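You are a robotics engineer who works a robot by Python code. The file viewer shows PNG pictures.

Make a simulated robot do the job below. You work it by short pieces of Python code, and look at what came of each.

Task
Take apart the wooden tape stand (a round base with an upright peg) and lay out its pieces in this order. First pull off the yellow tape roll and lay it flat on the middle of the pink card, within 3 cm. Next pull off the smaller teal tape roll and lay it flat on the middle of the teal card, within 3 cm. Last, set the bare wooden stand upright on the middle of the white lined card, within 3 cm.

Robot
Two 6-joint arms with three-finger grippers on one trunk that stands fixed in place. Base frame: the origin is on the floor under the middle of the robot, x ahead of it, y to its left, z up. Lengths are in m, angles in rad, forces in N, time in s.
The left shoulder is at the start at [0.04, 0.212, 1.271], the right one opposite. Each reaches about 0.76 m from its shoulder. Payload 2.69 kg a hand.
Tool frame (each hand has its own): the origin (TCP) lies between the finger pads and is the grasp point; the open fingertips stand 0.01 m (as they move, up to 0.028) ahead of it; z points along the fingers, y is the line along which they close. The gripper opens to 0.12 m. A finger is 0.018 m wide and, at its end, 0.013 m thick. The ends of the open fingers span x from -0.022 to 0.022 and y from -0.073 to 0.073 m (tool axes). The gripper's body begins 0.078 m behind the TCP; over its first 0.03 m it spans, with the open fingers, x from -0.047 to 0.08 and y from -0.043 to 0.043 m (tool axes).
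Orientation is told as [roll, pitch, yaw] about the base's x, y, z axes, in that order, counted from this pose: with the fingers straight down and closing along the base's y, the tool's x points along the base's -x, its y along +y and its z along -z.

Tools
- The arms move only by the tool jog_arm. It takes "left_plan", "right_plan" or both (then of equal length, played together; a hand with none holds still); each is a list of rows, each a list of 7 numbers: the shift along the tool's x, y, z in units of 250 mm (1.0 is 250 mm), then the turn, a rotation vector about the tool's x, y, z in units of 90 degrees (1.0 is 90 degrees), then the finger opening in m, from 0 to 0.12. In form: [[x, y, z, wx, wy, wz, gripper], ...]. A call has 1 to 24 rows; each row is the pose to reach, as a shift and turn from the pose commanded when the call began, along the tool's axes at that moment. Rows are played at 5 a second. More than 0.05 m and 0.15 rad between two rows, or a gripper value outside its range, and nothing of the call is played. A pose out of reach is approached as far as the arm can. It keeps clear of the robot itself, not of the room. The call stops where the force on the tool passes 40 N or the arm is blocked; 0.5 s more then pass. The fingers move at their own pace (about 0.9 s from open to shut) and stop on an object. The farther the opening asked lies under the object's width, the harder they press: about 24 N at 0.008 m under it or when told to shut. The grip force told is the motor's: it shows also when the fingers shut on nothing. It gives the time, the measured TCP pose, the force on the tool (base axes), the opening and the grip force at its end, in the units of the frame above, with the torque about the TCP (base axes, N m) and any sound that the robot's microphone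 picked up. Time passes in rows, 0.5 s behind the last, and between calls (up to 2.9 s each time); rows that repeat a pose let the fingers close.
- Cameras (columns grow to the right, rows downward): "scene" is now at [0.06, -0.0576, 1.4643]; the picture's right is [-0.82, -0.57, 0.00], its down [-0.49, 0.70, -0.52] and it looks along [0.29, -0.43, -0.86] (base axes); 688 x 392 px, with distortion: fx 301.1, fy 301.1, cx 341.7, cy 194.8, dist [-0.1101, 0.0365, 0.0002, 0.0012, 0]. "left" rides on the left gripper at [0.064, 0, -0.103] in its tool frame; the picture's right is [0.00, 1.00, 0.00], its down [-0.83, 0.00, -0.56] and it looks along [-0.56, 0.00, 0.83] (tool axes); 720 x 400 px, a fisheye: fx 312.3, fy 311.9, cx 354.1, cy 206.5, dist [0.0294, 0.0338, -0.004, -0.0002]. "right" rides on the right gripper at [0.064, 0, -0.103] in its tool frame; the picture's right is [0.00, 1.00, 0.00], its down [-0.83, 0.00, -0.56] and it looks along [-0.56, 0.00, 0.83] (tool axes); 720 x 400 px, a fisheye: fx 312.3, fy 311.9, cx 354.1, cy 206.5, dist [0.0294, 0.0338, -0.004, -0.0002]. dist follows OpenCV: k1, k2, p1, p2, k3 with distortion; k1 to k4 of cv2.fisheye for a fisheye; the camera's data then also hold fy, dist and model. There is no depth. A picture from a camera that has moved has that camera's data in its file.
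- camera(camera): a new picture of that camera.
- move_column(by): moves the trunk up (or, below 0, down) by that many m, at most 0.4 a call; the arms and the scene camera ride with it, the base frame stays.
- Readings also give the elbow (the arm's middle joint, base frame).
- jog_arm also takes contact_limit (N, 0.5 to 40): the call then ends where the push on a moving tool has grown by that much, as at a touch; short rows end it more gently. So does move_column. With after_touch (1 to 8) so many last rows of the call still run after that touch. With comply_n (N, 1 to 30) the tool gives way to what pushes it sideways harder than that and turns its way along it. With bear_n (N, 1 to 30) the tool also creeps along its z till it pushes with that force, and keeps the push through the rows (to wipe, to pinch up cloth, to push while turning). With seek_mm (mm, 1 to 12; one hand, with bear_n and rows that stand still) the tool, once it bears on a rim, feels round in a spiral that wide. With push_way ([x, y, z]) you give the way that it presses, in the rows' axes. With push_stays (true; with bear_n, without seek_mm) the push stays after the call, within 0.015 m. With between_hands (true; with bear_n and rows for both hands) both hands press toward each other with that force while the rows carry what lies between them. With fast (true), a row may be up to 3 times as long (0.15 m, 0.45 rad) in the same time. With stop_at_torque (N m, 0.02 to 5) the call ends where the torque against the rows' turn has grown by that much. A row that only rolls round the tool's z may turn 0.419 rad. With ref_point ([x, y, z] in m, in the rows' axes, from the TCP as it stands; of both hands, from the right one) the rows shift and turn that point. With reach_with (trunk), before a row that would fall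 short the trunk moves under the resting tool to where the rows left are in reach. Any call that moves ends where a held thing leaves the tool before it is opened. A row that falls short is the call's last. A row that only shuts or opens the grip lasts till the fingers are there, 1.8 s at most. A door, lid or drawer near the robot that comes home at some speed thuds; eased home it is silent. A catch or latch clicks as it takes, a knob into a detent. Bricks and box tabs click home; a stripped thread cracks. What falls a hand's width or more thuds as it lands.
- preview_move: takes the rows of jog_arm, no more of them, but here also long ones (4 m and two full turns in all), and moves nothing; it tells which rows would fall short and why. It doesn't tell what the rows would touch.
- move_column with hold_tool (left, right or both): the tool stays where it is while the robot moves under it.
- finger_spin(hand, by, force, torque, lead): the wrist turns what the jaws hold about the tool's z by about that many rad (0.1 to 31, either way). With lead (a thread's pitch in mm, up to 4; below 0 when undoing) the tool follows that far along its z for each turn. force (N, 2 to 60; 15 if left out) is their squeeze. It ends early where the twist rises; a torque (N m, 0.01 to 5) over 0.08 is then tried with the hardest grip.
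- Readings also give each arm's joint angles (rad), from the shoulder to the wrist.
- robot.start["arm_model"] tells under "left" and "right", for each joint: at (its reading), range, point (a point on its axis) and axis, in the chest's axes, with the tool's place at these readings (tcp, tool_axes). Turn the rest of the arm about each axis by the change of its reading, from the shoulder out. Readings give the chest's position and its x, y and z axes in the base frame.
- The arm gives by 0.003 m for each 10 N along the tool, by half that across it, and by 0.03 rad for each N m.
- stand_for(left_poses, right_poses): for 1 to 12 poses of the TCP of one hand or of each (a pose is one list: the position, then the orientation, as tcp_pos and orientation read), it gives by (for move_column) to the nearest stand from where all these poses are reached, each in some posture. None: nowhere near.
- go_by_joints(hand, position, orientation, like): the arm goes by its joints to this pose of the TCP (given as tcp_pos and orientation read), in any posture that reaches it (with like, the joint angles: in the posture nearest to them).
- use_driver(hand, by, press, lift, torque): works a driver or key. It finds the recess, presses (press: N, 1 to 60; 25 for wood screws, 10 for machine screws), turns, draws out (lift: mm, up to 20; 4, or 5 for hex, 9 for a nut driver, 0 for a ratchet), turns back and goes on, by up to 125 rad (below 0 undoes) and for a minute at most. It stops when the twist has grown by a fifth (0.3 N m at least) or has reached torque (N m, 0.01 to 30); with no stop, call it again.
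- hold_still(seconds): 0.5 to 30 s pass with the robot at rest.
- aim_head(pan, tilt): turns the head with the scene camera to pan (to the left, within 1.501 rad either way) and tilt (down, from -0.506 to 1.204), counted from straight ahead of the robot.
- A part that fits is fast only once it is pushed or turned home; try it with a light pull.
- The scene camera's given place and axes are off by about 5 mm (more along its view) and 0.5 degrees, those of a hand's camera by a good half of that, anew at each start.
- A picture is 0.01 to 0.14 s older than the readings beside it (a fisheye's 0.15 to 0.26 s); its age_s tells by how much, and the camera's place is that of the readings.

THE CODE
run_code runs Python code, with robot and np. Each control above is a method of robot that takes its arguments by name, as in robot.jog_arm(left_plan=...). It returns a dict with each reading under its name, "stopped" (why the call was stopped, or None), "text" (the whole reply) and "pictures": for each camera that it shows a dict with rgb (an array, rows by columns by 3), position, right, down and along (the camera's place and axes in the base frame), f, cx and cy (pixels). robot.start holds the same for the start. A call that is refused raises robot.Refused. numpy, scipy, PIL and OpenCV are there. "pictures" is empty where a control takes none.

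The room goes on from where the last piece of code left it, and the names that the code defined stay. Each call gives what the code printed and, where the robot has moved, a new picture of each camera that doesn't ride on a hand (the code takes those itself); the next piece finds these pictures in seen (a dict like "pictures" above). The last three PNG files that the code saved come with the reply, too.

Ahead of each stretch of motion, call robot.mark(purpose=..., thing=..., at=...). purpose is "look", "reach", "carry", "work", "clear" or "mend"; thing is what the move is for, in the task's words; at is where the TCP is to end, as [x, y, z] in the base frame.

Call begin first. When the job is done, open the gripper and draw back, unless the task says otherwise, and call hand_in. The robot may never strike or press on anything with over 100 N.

Request:
begin()

```text
The code runs in /workdir/runs/start0.
t: 0.0
left_tcp_pos: [0.5521, 0.2129, 1.0433]
left_orientation: [-0.001, 0.001, 0.0]
left_contact_force: [0.5, 0.1, 0.4]
left_moment: [-0.02, 0.05, -0.01]
left_gripper_width: 0.1198
left_grasp_force: 0.1
left_joint angles: [1.196, 0.0, 0.0, 0.805, 0.0, -2.002, 0.0]
left_elbow: [0.3211, 0.2096, 1.1885]
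right_tcp_pos: [0.2881, -0.3956, 1.0439]
right_orientation: [0.0, 0.001, 0.002]
right_contact_force: [-0.1, -0.8, 0.6]
right_moment: [0.01, 0.0, 0.02]
right_gripper_width: 0.1199
right_grasp_force: 0.0
right_joint angles: [-0.194, 1.794, 0.0, 2.135, 1.655, -1.286, 0.574]
right_elbow: [0.0782, -0.4952, 1.3259]
trunk travel left (down, up): [-0.398, 0.1]
chest position: [0.0007, -0.001, 1.2702]
chest axes: [[1.0, 0.0002, -0.0002], [-0.0002, 1.0, 0.0001], [0.0002, -0.0001, 1.0]]
head pan, tilt: [-0.965, 1.026]
at 0 s; pictures: scene
```

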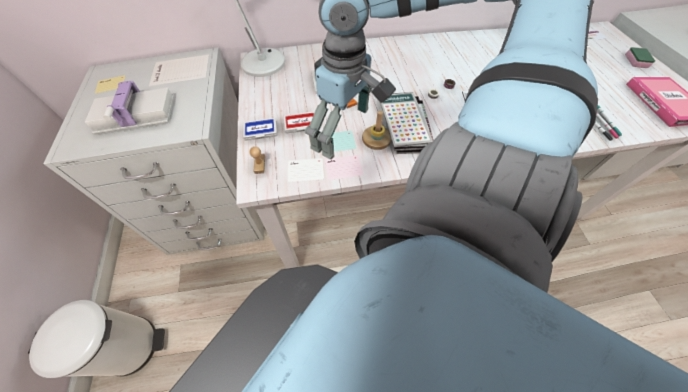

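```python
from PIL import Image
import cv2
print(robot.start.keys())
print(robot.start['arm_model'])
def save(p,name,scale=1,crop=None):
    im=Image.fromarray(np.asarray(p['rgb']).astype(np.uint8))
    if crop: im=im.crop(crop)
    if scale!=1: im=im.resize((int(im.width*scale),int(im.height*scale)),Image.BICUBIC)
    im.save(name)
s0=robot.camera(camera='scene')['pictures']['scene']
r=robot.camera(camera='right'); r0=r['pictures']['right']
l0=robot.camera(camera='left')['pictures']['left']
for p in (s0,r0): print({k:v for k,v in p.items() if k!='rgb'})
save(s0,'s.png',5,(230,60,450,210)); save(r0,'r.png',2); save(l0,'l.png',1)
```

```text
dict_keys(['stopped', 'text', 't', 'left_tcp_pos', 'left_orientation', 'left_contact_force', 'left_moment', 'left_gripper_width', 'left_grasp_force', 'left_joint angles', 'left_elbow', 'right_tcp_pos', 'right_orientation', 'right_contact_force', 'right_moment', 'right_gripper_width', 'right_grasp_force', 'right_joint angles', 'right_elbow', 'trunk travel left (down, up)', 'chest position', 'chest axes', 'head pan, tilt', 'pictures', 'arm_model'])
{'left': {'at': [1.19642, 0.00017, 0.0, 0.80477, 0.00035, -2.00102, 0.0007], 'range': [[-1.15192, 2.96706], [-0.40143, 2.56563], [0.0, 0.0], [0.03491, 2.51327], [-2.86234, 2.86234], [-2.00713, 2.00713], [-3.00197, 3.00197]], 'point': [[0.0398, 0.1476, 0.0001], [0.0398, 0.2122, 0.0001], [0.1216, 0.2122, -0.0321], [0.3227, 0.2123, -0.0813], [0.4038, 0.2123, -0.0746], [0.5514, 0.2123, -0.0068], [0.5514, 0.2123, -0.0618]], 'axis': [[0.0, -1.0, 0.0001], [0.3655, 0.0001, 0.9308], [0.0, 0.0, 0.0], [0.0001, -1.0, 0.0001], [-0.9087, -0.0001, -0.4174], [-0.0001, -1.0, 0.0005], [-0.0002, 0.0005, 1.0]], 'slides': [False, False, False, False, False, False, False], 'tcp': [0.5514, 0.2122, -0.2272], 'tool_axes':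 [[-1.0, -0.0006, -0.0002], [-0.0006, 1.0, -0.0005], [0.0002, -0.0005, -1.0]]}, 'right': {'at': [-0.19408, 1.7949, 0.0, 2.13524, 1.65475, -1.28701, 0.57456], 'range': [[-1.15192, 2.96706], [-0.40143, 2.56563], [0.0, 0.0], [0.03491, 2.51327], [-2.86234, 2.86234], [-2.00713, 2.00713], [-3.00197, 3.00197]], 'point': [[0.0398, -0.1472, 0.0001], [0.0398, -0.2119, 0.0001], [0.0435, -0.2976, 0.0193], [0.0795, -0.4977, 0.0587], [0.1567, -0.4806, 0.0396], [0.2876, -0.3959, -0.0058], [0.2877, -0.3959, -0.0608]], 'axis': [[0.0, -1.0, 0.0001], [-0.9812, 0.0, 0.1927], [0.0, 0.0, 0.0], [0.1879, 0.2223, 0.9567], [0.8061, 0.5215, -0.2796], [0.5434, -0.8395, 0.0008], [0.0009, -0.0004, -1.0]], 'slides': [False, False, False, False, False, False, False], 'tcp': [0.2878, -0.396, -0.2262], 'tool_axes': [[-1.0, 0.0, -0.0009], [0.0, 1.0, -0.0004], [0.0009, -0.0004, -1.0]]}}
{'position': array([ 0.06  , -0.0576,  1.4643]), 'right': array([-8.223e-01, -5.690e-01,  1.000e-04]), 'down': array([-0.487 ,  0.7037, -0.5173]), 'along': array([ 0.2943, -0.4254, -0.8558]), 'f': 301.1, 'cx': 341.7, 'cy': 194.8, 'fy': 301.1, 'dist': array([-0.1101,  0.0365,  0.0002,  0.0012,  0.    ]), 'model': 'radial', 'age_s': 0.049}
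{'position': array([ 0.225 , -0.3958,  1.1476]), 'right': array([-5.e-03,  1.e+00, -3.e-04]), 'down': array([0.8311, 0.0043, 0.5562]), 'along': array([ 0.5562,  0.0025, -0.8311]), 'f': 312.3, 'cx': 354.1, 'cy': 206.5, 'fy': 311.9, 'dist': array([ 0.0294,  0.0338, -0.004 , -0.0002]), 'model': 'fisheye', 'age_s': 0.18}
at 0 s; pictures: s.png, r.png, l.png
```

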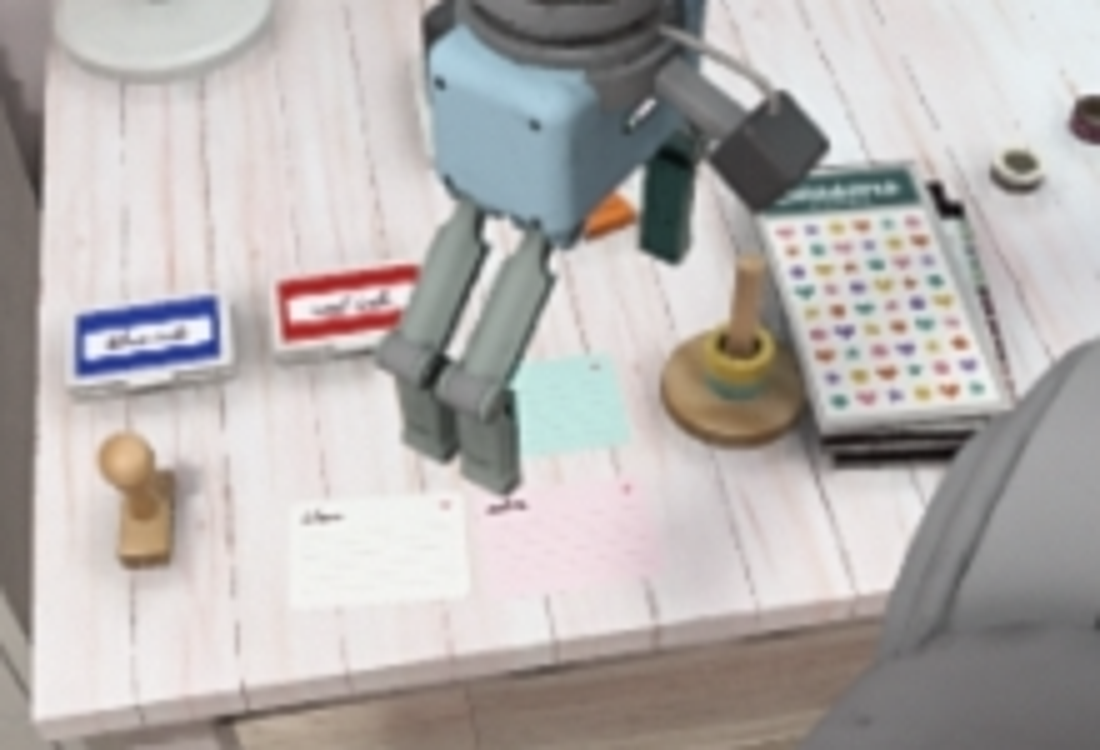

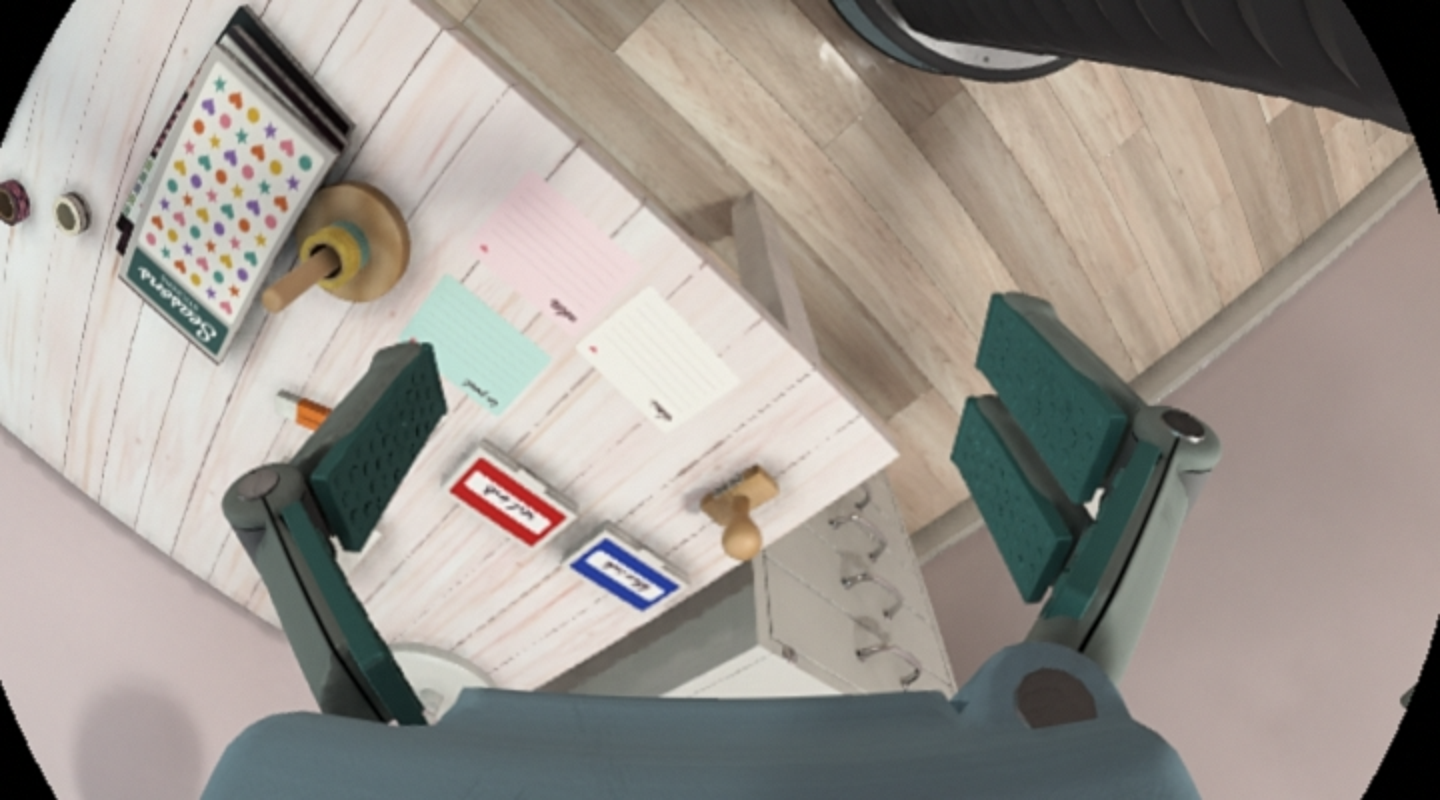

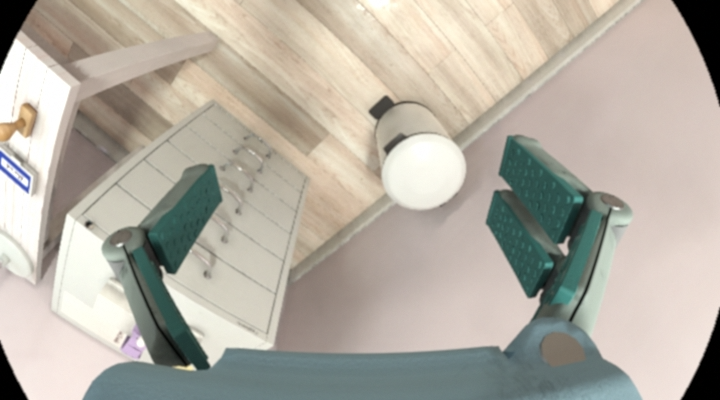

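```python
def avg(cam,n=6):
    ps=[robot.camera(camera=cam)['pictures'][cam] for _ in range(n)]
    p=dict(ps[-1]); p['rgb']=np.mean([q['rgb'] for q in ps],0); return p
s0=avg('scene'); r0=avg('right')
from PIL import ImageDraw
def grid(p,name,crop,scale,pts=None,step=10):
    im=Image.fromarray(np.asarray(p['rgb']).clip(0,255).astype(np.uint8)).crop(crop)
    im=im.resize((im.width*scale,im.height*scale),Image.BICUBIC)
    d=ImageDraw.Draw(im)
    for x in range((crop[0]//step+1)*step,crop[2],step):
        X=(x-crop[0]+.5)*scale; d.line([X,0,X,8],fill='red'); d.text((X+2,8),str(x),fill='red')
    for y in range((crop[1]//step+1)*step,crop[3],step):
        Y=(y-crop[1]+.5)*scale; d.line([0,Y,8,Y],fill='red'); d.text((10,Y-4),str(y),fill='red')
    if pts is not None:
        for u,v in pts:
            X=(u-crop[0]+.5)*scale;Y=(v-crop[1]+.5)*scale
            d.ellipse([X-1.2,Y-1.2,X+1.2,Y+1.2],fill='blue')
    im.save(name)
def KD(p): return np.array([[p['f'],0,p['cx']],[0,p['fy'],p['cy']],[0,0,1.]]),np.array(p['dist'],float)
def Rc(p): return np.stack([p['right'],p['down'],p['along']],1)
def ray(p,uv):
    K,D=KD(p); a=np.array(uv,float).reshape(1,1,2)
    n=(cv2.fisheye.undistortPoints(a,K,D) if p['model']=='fisheye' else cv2.undistortPoints(a,K,D)).ravel()
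    d=Rc(p)@np.array([n[0],n[1],1]); return d/np.linalg.norm(d)
def proj(p,P):
    K,D=KD(p); c=(np.array(P,float).reshape(-1,3)-p['position'])@Rc(p)
    z=np.zeros(3)
    o=(cv2.fisheye.projectPoints(c.reshape(-1,1,3),z,z,K,D) if p['model']=='fisheye' else cv2.projectPoints(c,z,z,K,D))[0]
    return o.reshape(-1,2)
def onz(p,uv,z):
    d=ray(p,uv); return p['position']+d*(z-p['position'][2])/d[2]
def tri(*obs):
    A=np.zeros((3,3));b=np.zeros(3)
    for p,uv in obs:
        d=ray(p,uv);M=np.eye(3)-np.outer(d,d);A+=M;b+=M@p['position']
    X=np.linalg.solve(A,b)
    return X,[round(float(np.linalg.norm(proj(p,X)[0]-uv)),2) for p,uv in obs]
grid(s0,'s.png',(280,100,410,195),10)
grid(r0,'r.png',(110,70,230,170),10)
grid(r0,'r2.png',(190,70,400,230),6)
```

```text
at 0 s; pictures: s.png, r.png, r2.png
```

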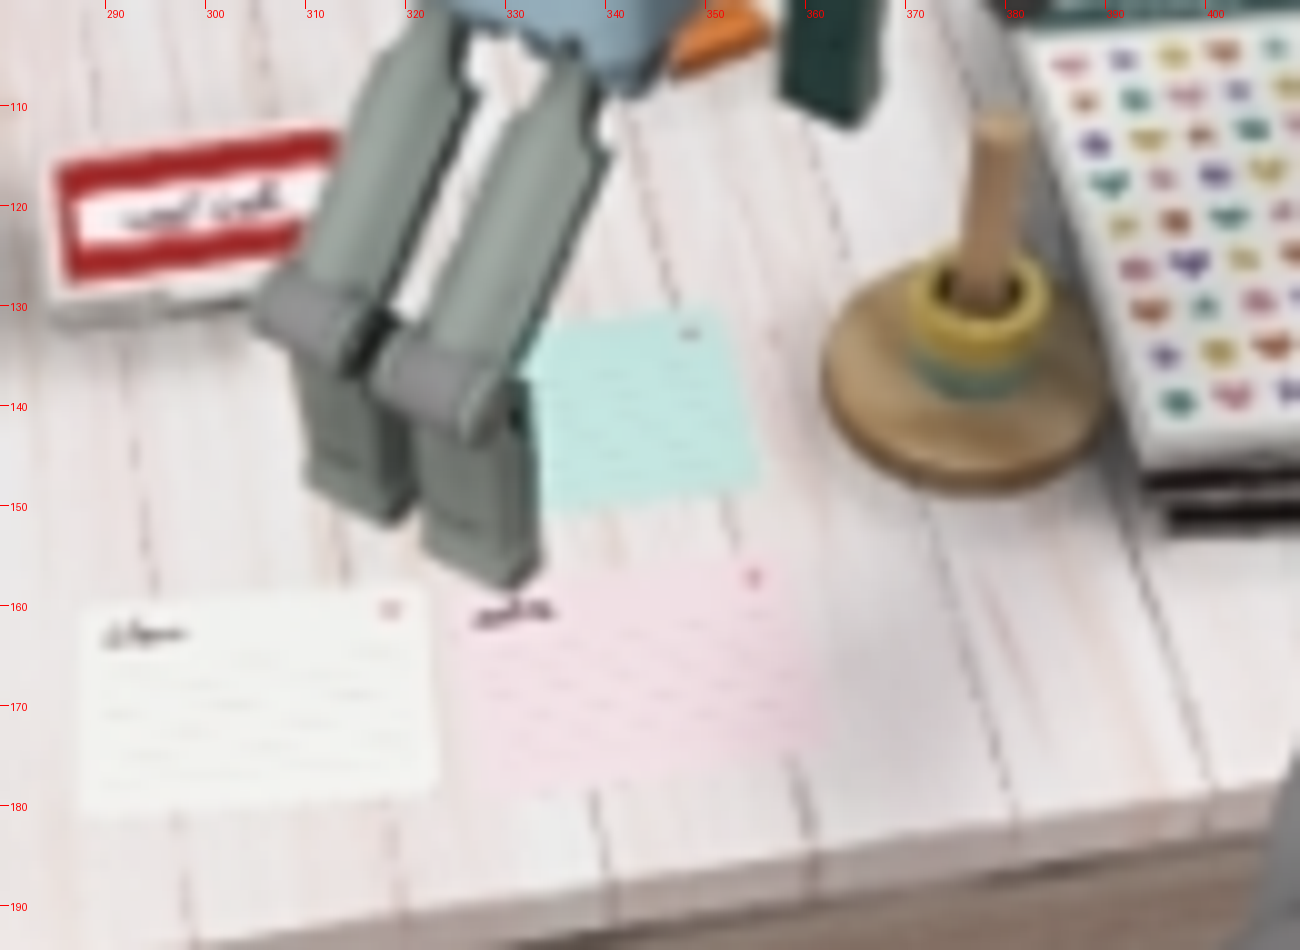

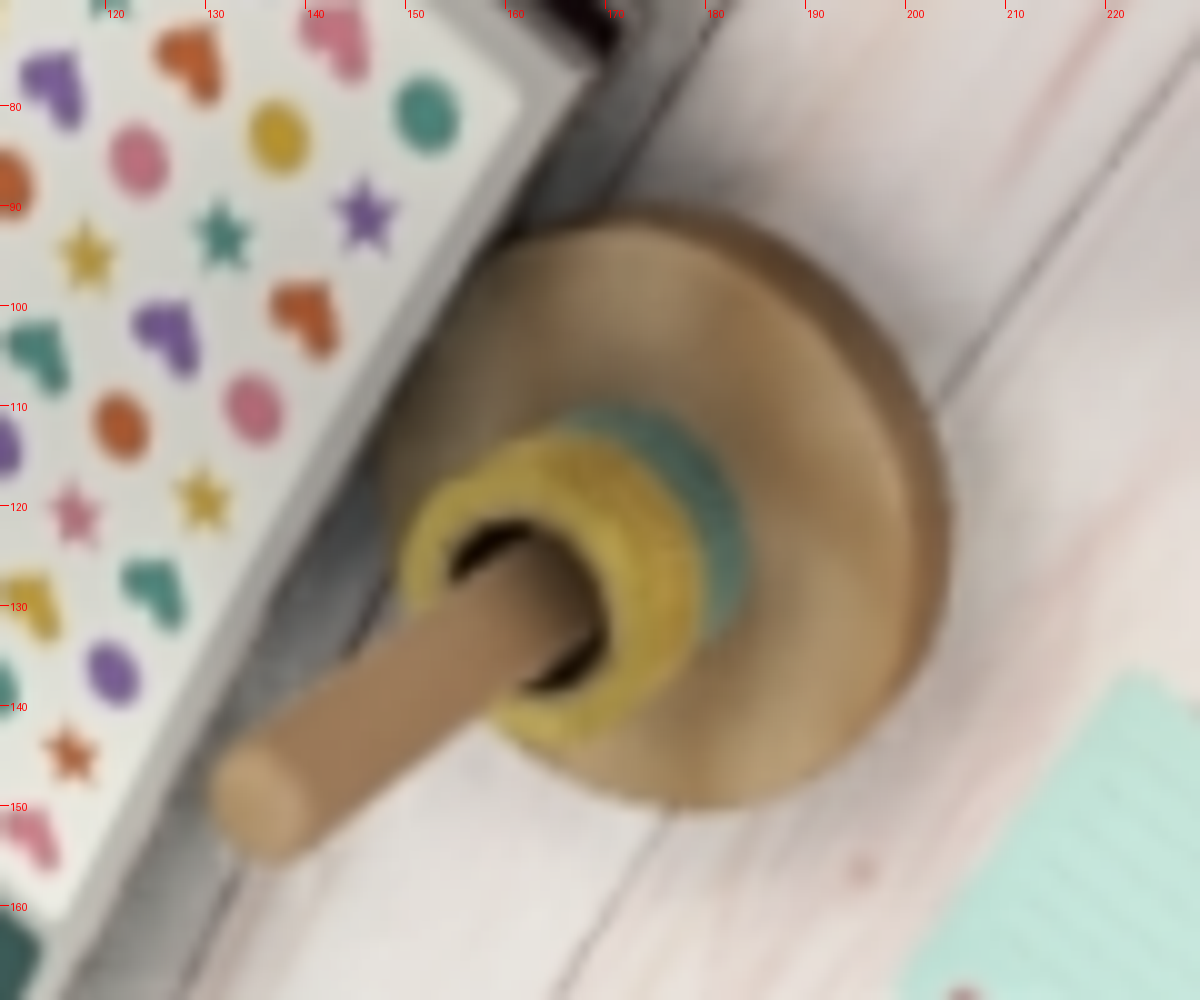

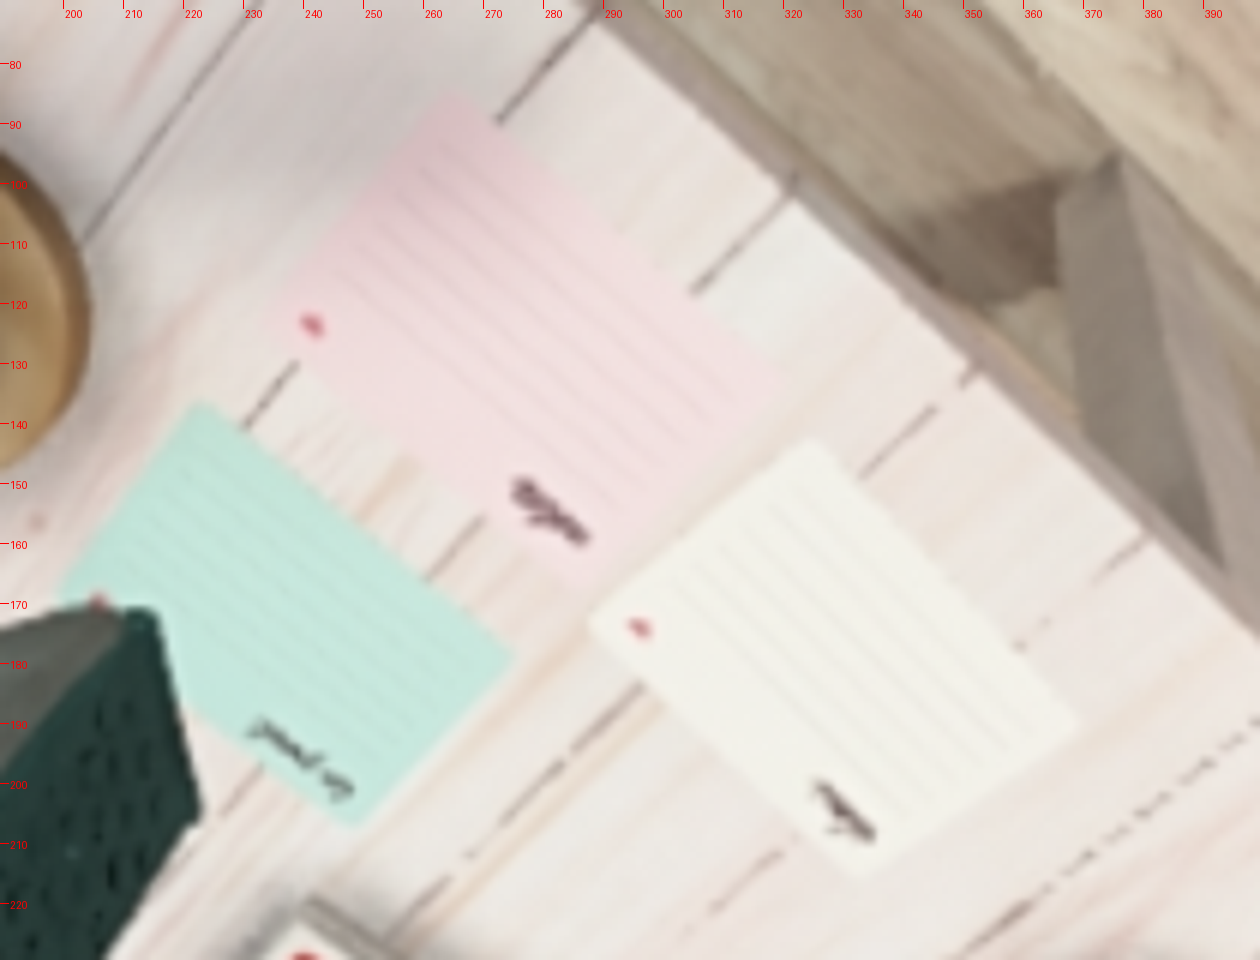

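```python
S=lambda x,y:(280+x/10-.5,100+y/10-.5)
R1=lambda x,y:(110+x/10-.5,70+y/10-.5)
R2=lambda x,y:(190+x/6-.5,70+y/6-.5)
pairs={'pinkheart':(S(754,577),R2(312,325)),'whiteheart':(S(390,609),R2(640,628)),'tealheart':(S(689,333),R2(98,603)),
'tealc':(S(765,487),R2(201,397)),'white1':(S(440,795),R2(811,434)),'white2':(S(80,820),R2(1083,720)),
'pegtop':(S(1002,126),R1(260,800)),'yellowtop':(S(980,290),R1(525,603)),'stick':(S(1179,402),R1(427,114)),
'deskcorner':((230+35/5,60+722/5),(449,227.5))}
for k,(a,b) in pairs.items():
    X,e=tri((s0,a),(r0,b)); print(k,X.round(4),e)
grid(l0,'l.png',(0,50,130,210),6)
grid(r0,'r.png',(260,180,480,320),6)
grid(s0,'s.png',(230,110,320,215),9)
```

```text
pinkheart [ 0.3598 -0.5587  0.7277] [0.83, 1.74]
whiteheart [ 0.4418 -0.4823  0.7331] [0.62, 1.24]
tealheart [ 0.433  -0.6318  0.7289] [0.82, 1.66]
tealc [ 0.3771 -0.5913  0.7273] [0.83, 1.72]
white1 [ 0.3907 -0.4375  0.7291] [0.86, 1.75]
white2 [ 0.4712 -0.3699  0.7298] [0.43, 0.81]
pegtop [ 0.3464 -0.664   0.8399] [0.73, 1.67]
yellowtop [ 0.3501 -0.6725  0.7615] [0.69, 1.44]
stick [ 0.2825 -0.6893  0.7353] [0.67, 1.37]
deskcorner [ 0.5442 -0.229   0.7283] [1.34, 2.18]
at 0 s; pictures: l.png, r.png, s.png
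```

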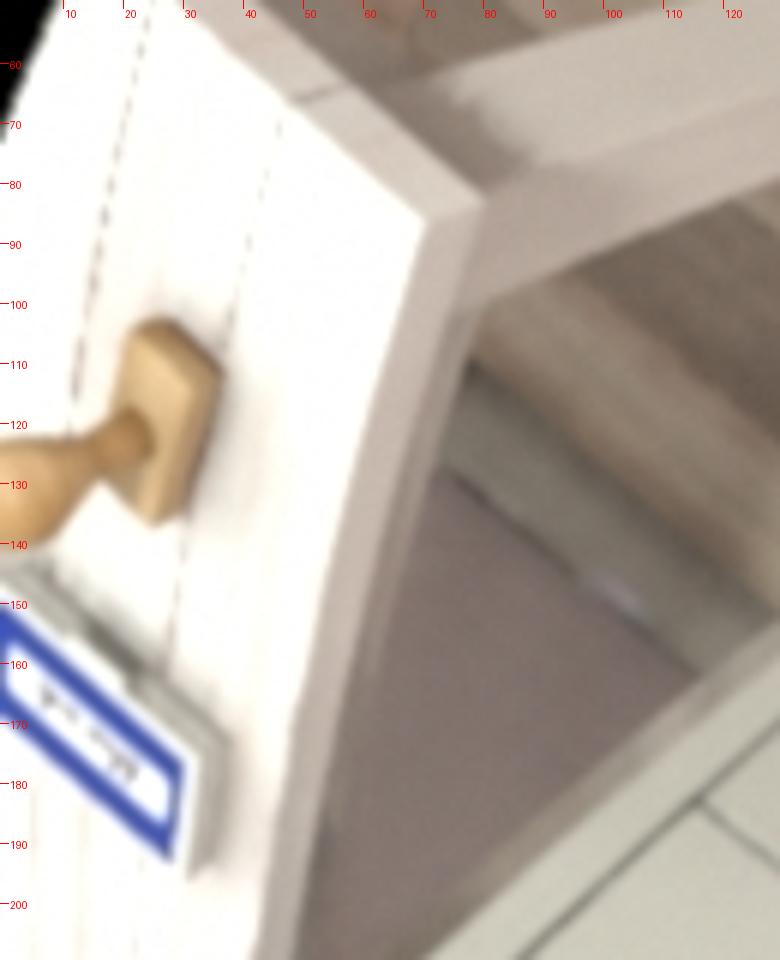

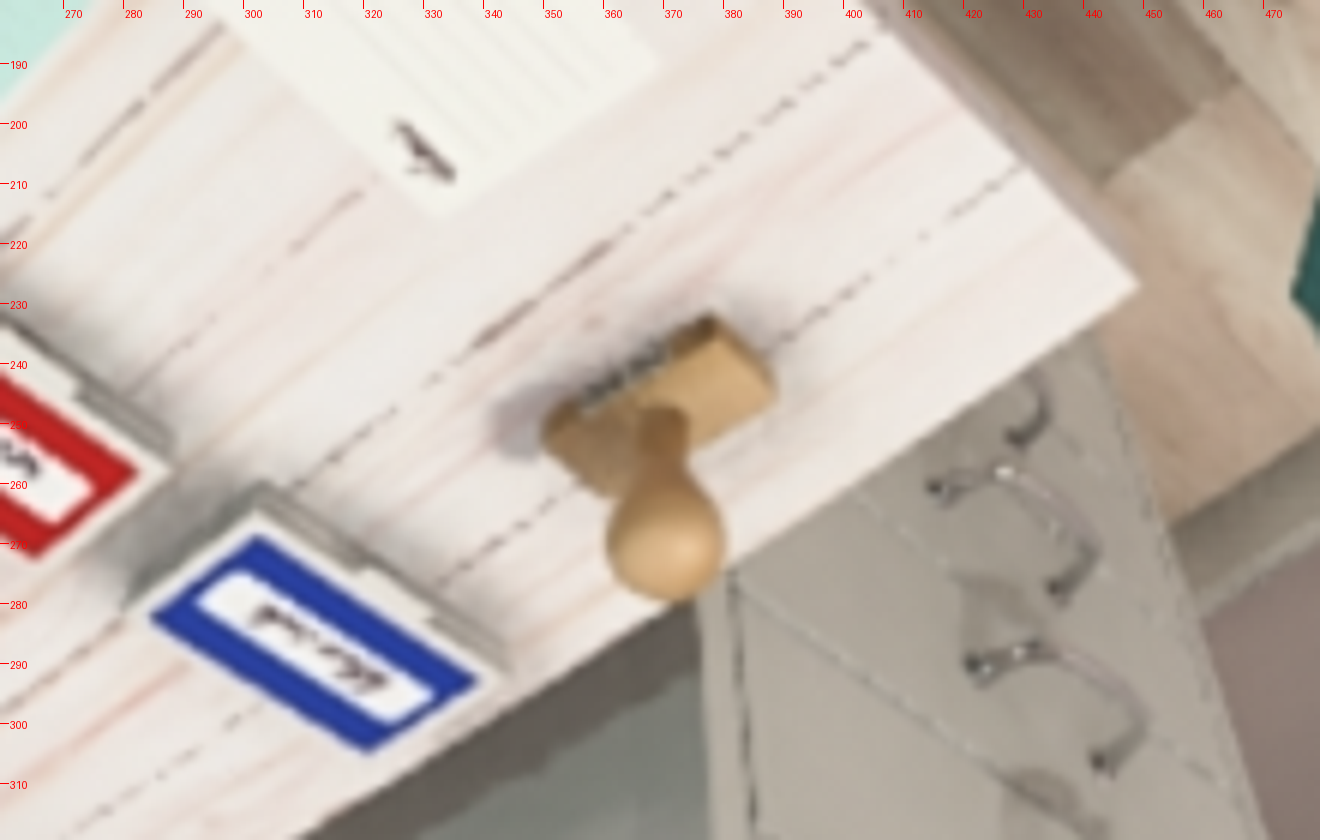

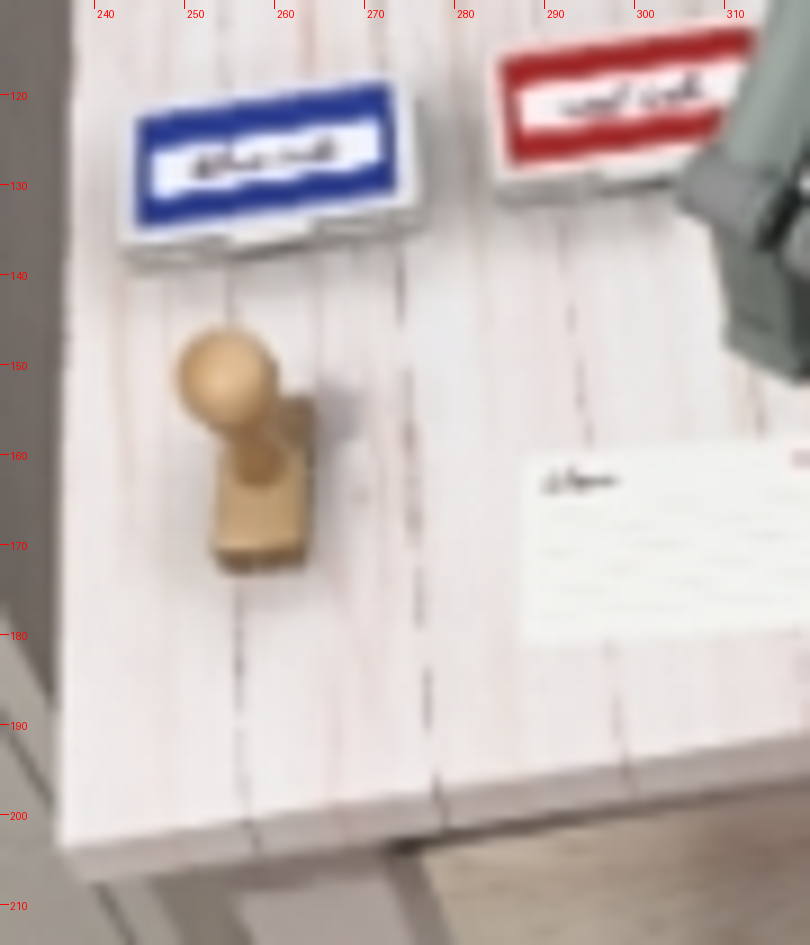

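```python
L=lambda x,y:(x/6-.5,50+y/6-.5); R3=lambda x,y:(260+x/6-.5,180+y/6-.5); S2=lambda x,y:(230+x/9-.5,110+y/9-.5)
T={'corner':(L(427,220),R3(1141,284),S2(58,848)),'b1':(L(184,766),R3(482,680),S2(134,230)),'b2':(L(172,864),R3(368,754),S2(137,119))}
for k,(l,r_,s) in T.items():
    print(k,tri((l0,l),(r0,r_)),tri((l0,l),(s0,s)),tri((l0,l),(r0,r_),(s0,s)))
for z in (0.73,0.74,0.75):
    print(z)
    for k,c in {'pink':[(452,88),(795,380),(582,598),(262,325)],'teal':[(201,397),(517,656),(355,831),(52,596)],'white':[(811,434),(1083,720),(860,882),(585,622)]}.items():
        P=np.array([onz(r0,R2(*u),z) for u in c]); print(k,P.mean(0).round(4),np.linalg.norm(P-np.roll(P,1,0),axis=1).round(4))
```

```text
corner (array([ 0.52709902, -0.23584037,  0.74980781]), [2.08, 1.97]) (array([ 0.52304133, -0.22049768,  0.76057629]), [0.25, 0.14]) (array([ 0.52843371, -0.23023822,  0.74999243]), [2.85, 3.96, 2.78])
b1 (array([ 0.67051089, -0.41987806,  0.76804916]), [0.34, 0.34]) (array([ 0.66623638, -0.40546051,  0.77650045]), [0.23, 0.14]) (array([ 0.67142316, -0.41551844,  0.76870266]), [1.31, 2.46, 2.0])
b2 (array([ 0.70773316, -0.4574946 ,  0.76802351]), [0.64, 0.65]) (array([ 0.70342148, -0.44426409,  0.7753203 ]), [0.57, 0.37]) (array([ 0.7085285 , -0.45362564,  0.76879127]), [1.26, 2.16, 1.74])
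0.73
pink [ 0.3708 -0.5061  0.73  ] [0.0771 0.1051 0.0809 0.1053]
teal [ 0.4434 -0.5806  0.73  ] [0.0775 0.1047 0.0774 0.1061]
white [ 0.4584 -0.4335  0.73  ] [0.0785 0.1041 0.079  0.1055]
0.74
pink [ 0.3673 -0.5034  0.74  ] [0.0753 0.1025 0.079  0.1028]
teal [ 0.4381 -0.5762  0.74  ] [0.0757 0.1022 0.0755 0.1036]
white [ 0.4528 -0.4326  0.74  ] [0.0766 0.1016 0.0771 0.103 ]
0.75
pink [ 0.3638 -0.5008  0.75  ] [0.0734 0.1    0.077  0.1002]
teal [ 0.4329 -0.5717  0.75  ] [0.0738 0.0997 0.0737 0.101 ]
white [ 0.4473 -0.4317  0.75  ] [0.0748 0.0991 0.0752 0.1004]
at 0 s; pictures: none, as the robot has not moved
```

```python
from scipy.optimize import least_squares
def circfit(p,uvs,z):
    P=np.array([onz(p,u,z) for u in uvs])[:,:2]
    A=np.c_[2*P,np.ones(len(P))]; s=np.linalg.lstsq(A,(P**2).sum(1),rcond=None)[0]
    c=s[:2]; r=np.sqrt(s[2]+c@c); return c.round(4),round(r,4),round(np.std(np.linalg.norm(P-c,axis=1)),4)
basetop=[R1(*u) for u in [(520,243),(620,226),(720,250),(820,335),(890,450),(915,570),(890,700),(820,775),(700,812),(600,795),(520,750),(385,480)]]
ytop=[R1(*u) for u in [(400,560),(420,500),(490,467),(560,490),(620,560),(645,640),(620,720),(560,745),(490,720),(415,630)]]
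yin=[R1(*u) for u in [(447,575),(470,530),(520,516),(570,545),(607,620),(590,680),(550,695),(515,685)]]
for z in (0.755,0.76,0.765): print('base',z,circfit(r0,basetop,z))
for z in (0.78,0.785,0.79,0.795,0.80): print('y',z,circfit(r0,ytop,z),circfit(r0,yin,z))
for z in (0.84,0.85,0.86,0.87): print('peg',onz(r0,R1(260,800),z).round(4))
grid(r0,'r.png',(40,0,230,200),6)
```

```text
base 0.755 (array([ 0.3446, -0.6531]), np.float64(0.0446), np.float64(0.0004))
base 0.76 (array([ 0.3431, -0.6498]), np.float64(0.0441), np.float64(0.0004))
base 0.765 (array([ 0.3416, -0.6465]), np.float64(0.0435), np.float64(0.0004))
y 0.78 (array([ 0.3465, -0.6591]), np.float64(0.02), np.float64(0.0008)) (array([ 0.3464, -0.6582]), np.float64(0.0131), np.float64(0.0003))
y 0.785 (array([ 0.3449, -0.6555]), np.float64(0.0197), np.float64(0.0007)) (array([ 0.3448, -0.6546]), np.float64(0.0129), np.float64(0.0003))
y 0.79 (array([ 0.3432, -0.652 ]), np.float64(0.0195), np.float64(0.0007)) (array([ 0.3431, -0.651 ]), np.float64(0.0128), np.float64(0.0003))
y 0.795 (array([ 0.3416, -0.6484]), np.float64(0.0192), np.float64(0.0007)) (array([ 0.3415, -0.6475]), np.float64(0.0126), np.float64(0.0003))
y 0.8 (array([ 0.3399, -0.6448]), np.float64(0.0189), np.float64(0.0007)) (array([ 0.3398, -0.6439]), np.float64(0.0124), np.float64(0.0003))
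peg [ 0.3482 -0.6629  0.84  ]
peg [ 0.3442 -0.6542  0.85  ]
peg [ 0.3402 -0.6455  0.86  ]
peg [ 0.3362 -0.6368  0.87  ]
at 0 s; pictures: r.png
```

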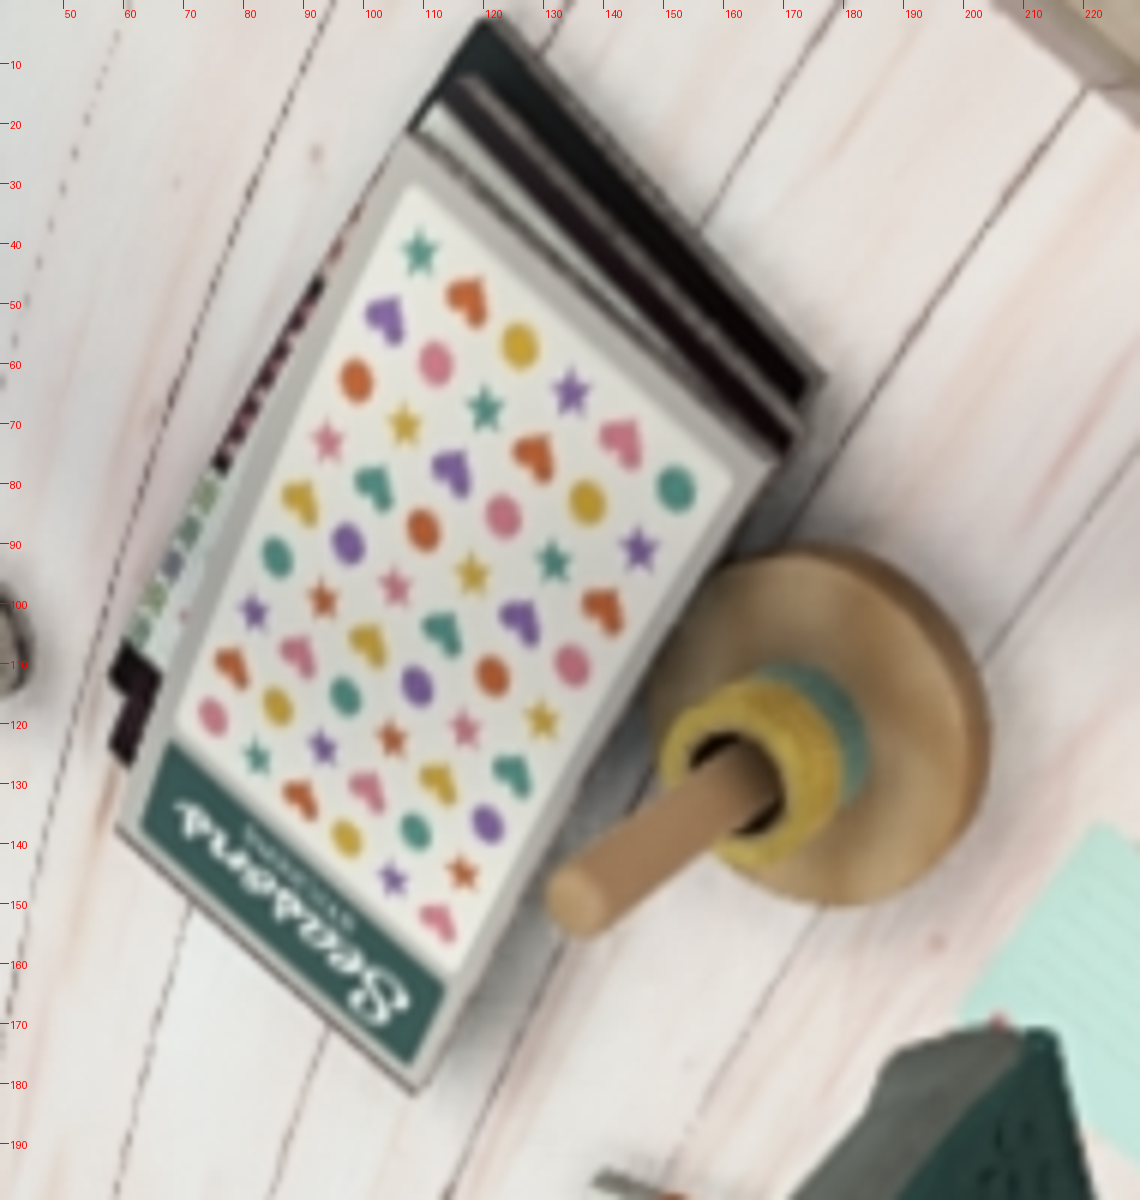

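```python
from scipy.spatial.transform import Rotation as Rot
R0=np.diag([-1.,1,-1])
def Rof(o): return Rot.from_euler('xyz',o).as_matrix()@R0
def oof(R): return Rot.from_matrix(R@R0.T).as_euler('xyz')
print('cab',tri((l0,(67,215)),(s0,(207,140))),tri((l0,(274,341)),(s0,(44,163))))
for yaw in (-55,-40):
  for pit in (0,-5,-8,-10,-15,-20):
    o=[0,np.radians(pit),np.radians(yaw)]
    poses=[[.343,-.65,.79]+o,[.343,-.65,.91]+o,[.364,-.5,.78]+o,[.433,-.572,.78]+o,[.447,-.432,.83]+o]
    try:
        r=robot.stand_for(right_poses=poses); print(yaw,pit,Rof(o)[:,2].round(2),r['text'])
    except robot.Refused as e: print(e)
```

```text
cab (array([ 0.73917519, -0.32025496,  0.79204608]), [1.24, 0.8]) (array([1.09637781, 0.03174888, 0.78731634]), [3.68, 3.42])
-55 0 [ 0.  0. -1.] by: None
-55 -5 [ 0.05 -0.07 -1.  ] by: None
-55 -8 [ 0.08 -0.11 -0.99] by: None
-55 -10 [ 0.1  -0.14 -0.98] by: -0.2
-55 -15 [ 0.15 -0.21 -0.97] by: -0.2
-55 -20 [ 0.2  -0.28 -0.94] by: -0.1
-40 0 [ 0.  0. -1.] by: None
-40 -5 [ 0.07 -0.06 -1.  ] by: None
-40 -8 [ 0.11 -0.09 -0.99] by: -0.2
-40 -10 [ 0.13 -0.11 -0.98] by: -0.2
-40 -15 [ 0.2  -0.17 -0.97] by: -0.2
-40 -20 [ 0.26 -0.22 -0.94] by: -0.2
at 0 s; pictures: scene
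```

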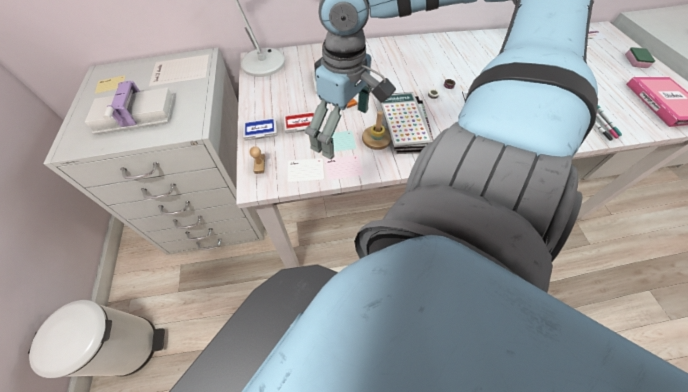

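```python
M=robot.start['arm_model']['right']
def fk(q):
    R=np.eye(3);t=np.zeros(3)
    for i in range(7):
        a=np.array(M['axis'][i]); 
        if not a.any(): continue
        p=np.array(M['point'][i]); Ri=Rot.from_rotvec(a/np.linalg.norm(a)*(q[i]-M['at'][i])).as_matrix()
        t=t+R@(p-Ri@p); R=R@Ri
    return R@np.array(M['tcp'])+t, R@np.array(M['tool_axes']).T
idx=[0,1,3,4,5,6]; lo=np.array(M['range'])[idx,0]; hi=np.array(M['range'])[idx,1]
def ik(P,R,chz,q0=None):
    q0=np.array(M['at'] if q0 is None else q0)
    def f(x):
        q=np.zeros(7);q[idx]=x;p,Rr=fk(q)
        return np.r_[p+[.0007,-.001,chz]-P,.2*Rot.from_matrix(Rr@R.T).as_rotvec()]
    s=least_squares(f,np.clip(q0[idx],lo+1e-4,hi-1e-4),bounds=(lo,hi)); q=np.zeros(7);q[idx]=s.x
    return q,np.linalg.norm(s.fun)
np.set_printoptions(suppress=True,precision=4,linewidth=160)
for by in (-.15,-.2,-.25):
  for pit in (-8,-10,-12):
    R=Rof([0,np.radians(pit),np.radians(-48)]); print('by',by,'pit',pit)
    for P in ([.343,-.65,.79],[.343,-.65,.91],[.364,-.5,.78],[.433,-.572,.78],[.447,-.432,.84]):
        q,e=ik(np.array(P),R,1.27+by); print('   ',P,q.round(2),round(e,4))
```

```text
by -0.15 pit -8
    [0.343, -0.65, 0.79] [ 0.57  1.03  0.    0.78  0.78 -1.51  0.18] 0.0
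    [0.343, -0.65, 0.91] [-0.74  2.01  0.    0.93  2.32 -1.08  0.23] 0.0
    [0.364, -0.5, 0.78] [ 0.24  0.95  0.    1.55  0.84 -1.7   0.8 ] 0.0
    [0.433, -0.572, 0.78] [-1.15  2.27  0.    1.16  2.56 -0.53  0.45] 0.0318
    [0.447, -0.432, 0.84] [-1.    2.55  0.    1.44  2.47 -0.58  0.86] 0.0
by -0.15 pit -10
    [0.343, -0.65, 0.79] [ 0.48  1.06  0.    0.87  0.84 -1.48  0.24] 0.0
    [0.343, -0.65, 0.91] [-0.66  1.98  0.    1.    2.2  -1.05  0.31] 0.0
    [0.364, -0.5, 0.78] [ 0.2   0.96  0.    1.59  0.83 -1.67  0.84] 0.0
    [0.433, -0.572, 0.78] [-1.15  2.27  0.    1.18  2.52 -0.5   0.49] 0.0283
    [0.447, -0.432, 0.84] [-0.98  2.55  0.    1.49  2.38 -0.54  0.95] 0.0
by -0.15 pit -12
    [0.343, -0.65, 0.79] [ 0.4   1.09  0.    0.95  0.89 -1.44  0.29] 0.0
    [0.343, -0.65, 0.91] [-0.58  1.93  0.    1.07  2.08 -1.03  0.38] 0.0
    [0.364, -0.5, 0.78] [ 0.17  0.97  0.    1.63  0.82 -1.64  0.87] 0.0
    [0.433, -0.572, 0.78] [-1.15  2.27  0.    1.2   2.47 -0.47  0.54] 0.025
    [0.447, -0.432, 0.84] [-0.97  2.55  0.    1.53  2.27 -0.51  1.06] 0.0
by -0.2 pit -8
    [0.343, -0.65, 0.79] [ 0.61  1.1   0.    0.89  0.81 -1.64  0.22] 0.0
    [0.343, -0.65, 0.91] [-0.62  2.04  0.    0.89  2.27 -1.21  0.24] 0.0
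    [0.364, -0.5, 0.78] [-0.77  2.11  0.    1.62  1.9  -0.7   1.03] 0.0
    [0.433, -0.572, 0.78] [-1.15  2.31  0.    0.98  2.69 -0.76  0.34] 0.0079
    [0.447, -0.432, 0.84] [-0.85  2.54  0.    1.47  2.45 -0.7   0.87] 0.0
by -0.2 pit -10
    [0.343, -0.65, 0.79] [ 0.52  1.13  0.    0.96  0.88 -1.6   0.28] 0.0
    [0.343, -0.65, 0.91] [-0.53  2.01  0.    0.97  2.16 -1.19  0.3 ] 0.0
    [0.364, -0.5, 0.78] [-0.75  2.09  0.    1.66  1.79 -0.69  1.12] 0.0
    [0.433, -0.572, 0.78] [-1.15  2.32  0.    1.    2.67 -0.73  0.36] 0.0037
    [0.447, -0.432, 0.84] [-0.84  2.53  0.    1.52  2.37 -0.67  0.94] 0.0
by -0.2 pit -12
    [0.343, -0.65, 0.79] [ 0.44  1.16  0.    1.04  0.94 -1.56  0.34] 0.0
    [0.343, -0.65, 0.91] [-0.45  1.97  0.    1.05  2.05 -1.17  0.37] 0.0
    [0.364, -0.5, 0.78] [-0.73  2.07  0.    1.7   1.68 -0.69  1.21] 0.0
    [0.433, -0.572, 0.78] [-1.15  2.31  0.    1.02  2.64 -0.69  0.39] 0.0
    [0.447, -0.432, 0.84] [-0.82  2.53  0.    1.56  2.28 -0.63  1.03] 0.0
by -0.25 pit -8
    [0.343, -0.65, 0.79] [-0.82  2.01  0.    0.93  2.37 -1.02  0.22] 0.0
    [0.343, -0.65, 0.91] [-0.57  2.1   0.    0.79  2.3  -1.35  0.19] 0.0
    [0.364, -0.5, 0.78] [-0.56  2.07  0.    1.66  1.87 -0.89  1.01] 0.0
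    [0.433, -0.572, 0.78] [-1.06  2.32  0.    0.92  2.67 -0.92  0.33] 0.0
    [0.447, -0.432, 0.84] [-0.73  2.54  0.    1.46  2.46 -0.84  0.84] 0.0
by -0.25 pit -10
    [0.343, -0.65, 0.79] [-0.74  1.98  0.    1.    2.24 -0.98  0.29] 0.0
    [0.343, -0.65, 0.91] [-0.49  2.07  0.    0.88  2.21 -1.31  0.25] 0.0
    [0.364, -0.5, 0.78] [-0.53  2.04  0.    1.7   1.78 -0.89  1.08] 0.0
    [0.433, -0.572, 0.78] [-1.02  2.31  0.    1.    2.59 -0.86  0.39] 0.0
    [0.447, -0.432, 0.84] [-0.71  2.54  0.    1.51  2.39 -0.8   0.91] 0.0
by -0.25 pit -12
    [0.343, -0.65, 0.79] [-0.66  1.94  0.    1.07  2.12 -0.96  0.37] 0.0
    [0.343, -0.65, 0.91] [-0.4   2.04  0.    0.97  2.11 -1.28  0.32] 0.0
    [0.364, -0.5, 0.78] [-0.51  2.02  0.    1.74  1.7  -0.9   1.15] 0.0
    [0.433, -0.572, 0.78] [-0.97  2.29  0.    1.07  2.5  -0.8   0.46] 0.0
    [0.447, -0.432, 0.84] [-0.7   2.54  0.    1.55  2.32 -0.76  0.97] 0.0
at 0 s; pictures: none, as the robot has not moved
```

```python
qB=[0.5,1.05,0,0.9,0.84,-1.5,0.25]
for by in (-.12,-.15):
  for pit in (-5,-6,-8,-10):
    R=Rof([0,np.radians(pit),np.radians(-45)]); print('by',by,'pit',pit)
    for P in ([.343,-.65,.79],[.343,-.65,.91],[.364,-.5,.78],[.364,-.5,.88],[.433,-.572,.78],[.447,-.432,.84],[.447,-.432,.92]):
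        q,e=ik(np.array(P),R,1.27+by,qB); print('   ',P,q.round(2),round(e,4))
  print(ik(np.array([.447,-.432,.84]),Rof([0,0,-.8]),1.27+by,qB),ik(np.array([.447,-.432,.92]),Rof([0,0,-.8]),1.27+by,qB))
```

```text
by -0.12 pit -5
    [0.343, -0.65, 0.79] [ 0.79  0.95  0.    0.43  0.61 -1.41 -0.05] 0.0
    [0.343, -0.65, 0.91] [ 0.84  1.07  0.    0.79  0.66 -1.79  0.07] 0.0
    [0.364, -0.5, 0.78] [ 0.26  0.88  0.    1.43  0.8  -1.67  0.67] 0.0
    [0.364, -0.5, 0.88] [ 0.39  1.03  0.    1.57  0.96 -1.91  0.77] 0.0
    [0.433, -0.572, 0.78] [ 1.02  0.71  0.    0.29  0.34 -1.35  0.11] 0.0
    [0.447, -0.432, 0.84] [ 0.66  0.58  0.    1.34  0.45 -1.97  0.62] 0.0
    [0.447, -0.432, 0.92] [ 0.69  0.72  0.    1.49  0.67 -2.01  0.71] 0.0327
by -0.12 pit -6
    [0.343, -0.65, 0.79] [ 0.71  0.96  0.    0.53  0.67 -1.42 -0.  ] 0.0
    [0.343, -0.65, 0.91] [ 0.79  1.09  0.    0.83  0.7  -1.78  0.1 ] 0.0
    [0.364, -0.5, 0.78] [ 0.24  0.89  0.    1.45  0.8  -1.66  0.68] 0.0
    [0.364, -0.5, 0.88] [ 0.37  1.04  0.    1.6   0.97 -1.89  0.78] 0.0
    [0.433, -0.572, 0.78] [ 0.92  0.72  0.    0.46  0.4  -1.41  0.15] 0.0
    [0.447, -0.432, 0.84] [ 0.65  0.58  0.    1.36  0.45 -1.96  0.63] 0.0
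    [0.447, -0.432, 0.92] [ 0.69  0.72  0.    1.51  0.66 -2.01  0.72] 0.0313
by -0.12 pit -8
    [0.343, -0.65, 0.79] [ 0.59  0.99  0.    0.67  0.75 -1.42  0.07] 0.0
    [0.343, -0.65, 0.91] [ 0.7   1.13  0.    0.92  0.79 -1.75  0.17] 0.0
    [0.364, -0.5, 0.78] [ 0.21  0.9   0.    1.49  0.8  -1.63  0.71] 0.0
    [0.364, -0.5, 0.88] [ 0.34  1.06  0.    1.64  0.97 -1.85  0.82] 0.0
    [0.433, -0.572, 0.78] [ 0.81  0.73  0.    0.62  0.45 -1.44  0.21] 0.0
    [0.447, -0.432, 0.84] [ 0.62  0.58  0.    1.41  0.44 -1.95  0.65] 0.0
    [0.447, -0.432, 0.92] [ 0.67  0.72  0.    1.55  0.65 -2.01  0.73] 0.0286
by -0.12 pit -10
    [0.343, -0.65, 0.79] [ 0.5   1.01  0.    0.77  0.82 -1.39  0.13] 0.0
    [0.343, -0.65, 0.91] [ 0.61  1.17  0.    1.    0.87 -1.71  0.23] 0.0
    [0.364, -0.5, 0.78] [ 0.17  0.91  0.    1.53  0.79 -1.6   0.75] 0.0
    [0.364, -0.5, 0.88] [ 0.3   1.09  0.    1.68  0.98 -1.8   0.85] 0.0
    [0.433, -0.572, 0.78] [ 0.74  0.75  0.    0.73  0.48 -1.45  0.26] 0.0
    [0.447, -0.432, 0.84] [ 0.6   0.59  0.    1.46  0.43 -1.94  0.66] 0.0
    [0.447, -0.432, 0.92] [ 0.66  0.71  0.    1.58  0.62 -2.01  0.73] 0.026
(array([ 0.7357,  0.5733,  0.    ,  1.2073,  0.4558, -1.9889,  0.5876]), np.float64(2.2530603633099124e-09)) (array([ 0.7399,  0.7164,  0.    ,  1.3772,  0.6998, -2.0071,  0.686 ]), np.float64(0.03961914052820002))
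by -0.15 pit -5
    [0.343, -0.65, 0.79] [ 0.73  0.99  0.    0.61  0.67 -1.53  0.03] 0.0
    [0.343, -0.65, 0.91] [ 0.94  1.08  0.    0.79  0.59 -1.87  0.05] 0.0
    [0.364, -0.5, 0.78] [ 0.29  0.93  0.    1.49  0.86 -1.74  0.71] 0.0
    [0.364, -0.5, 0.88] [ 0.47  1.05  0.    1.59  0.99 -1.99  0.77] 0.0
    [0.433, -0.572, 0.78] [ 0.93  0.74  0.    0.56  0.4  -1.54  0.17] 0.0
    [0.447, -0.432, 0.84] [ 0.7   0.61  0.    1.38  0.49 -2.01  0.64] 0.0085
    [0.447, -0.432, 0.92] [ 0.69  0.8   0.    1.57  0.8  -2.01  0.77] 0.0448
by -0.15 pit -6
    [0.343, -0.65, 0.79] [ 0.67  1.01  0.    0.67  0.72 -1.53  0.06] 0.0
    [0.343, -0.65, 0.91] [ 0.89  1.09  0.    0.84  0.64 -1.86  0.08] 0.0
    [0.364, -0.5, 0.78] [ 0.27  0.94  0.    1.51  0.86 -1.72  0.72] 0.0
    [0.364, -0.5, 0.88] [ 0.45  1.06  0.    1.61  0.99 -1.97  0.79] 0.0
    [0.433, -0.572, 0.78] [ 0.88  0.75  0.    0.63  0.43 -1.55  0.2 ] 0.0
    [0.447, -0.432, 0.84] [ 0.68  0.61  0.    1.4   0.49 -2.01  0.64] 0.0074
    [0.447, -0.432, 0.92] [ 0.69  0.8   0.    1.58  0.79 -2.01  0.78] 0.0434
by -0.15 pit -8
    [0.343, -0.65, 0.79] [ 0.57  1.04  0.    0.78  0.79 -1.51  0.12] 0.0
    [0.343, -0.65, 0.91] [ 0.8   1.13  0.    0.92  0.73 -1.84  0.14] 0.0
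    [0.364, -0.5, 0.78] [ 0.23  0.96  0.    1.55  0.85 -1.69  0.75] 0.0
    [0.364, -0.5, 0.88] [ 0.41  1.08  0.    1.66  1.01 -1.93  0.82] 0.0
    [0.433, -0.572, 0.78] [ 0.8   0.76  0.    0.75  0.47 -1.56  0.25] 0.0
    [0.447, -0.432, 0.84] [ 0.66  0.61  0.    1.45  0.47 -2.01  0.66] 0.0051
    [0.447, -0.432, 0.92] [ 0.68  0.79  0.    1.61  0.76 -2.01  0.78] 0.0406
by -0.15 pit -10
    [0.343, -0.65, 0.79] [ 0.48  1.06  0.    0.87  0.86 -1.47  0.18] 0.0
    [0.343, -0.65, 0.91] [ 0.71  1.17  0.    1.    0.82 -1.8   0.2 ] 0.0
    [0.364, -0.5, 0.78] [ 0.19  0.97  0.    1.59  0.85 -1.66  0.79] 0.0
    [0.364, -0.5, 0.88] [ 0.37  1.11  0.    1.7   1.02 -1.88  0.86] 0.0
    [0.433, -0.572, 0.78] [ 0.74  0.78  0.    0.84  0.5  -1.55  0.29] 0.0
    [0.447, -0.432, 0.84] [ 0.64  0.61  0.    1.49  0.45 -2.01  0.67] 0.0027
    [0.447, -0.432, 0.92] [ 0.67  0.79  0.    1.64  0.74 -2.01  0.79] 0.0379
(array([ 0.7688,  0.6046,  0.    ,  1.225 ,  0.5015, -2.0071,  0.5933]), np.float64(0.013611944078080201)) (array([ 0.7136,  0.8032,  0.    ,  1.4909,  0.8457, -2.0071,  0.7738]), np.float64(0.05215298584710986))
at 0 s; pictures: none, as the robot has not moved
```

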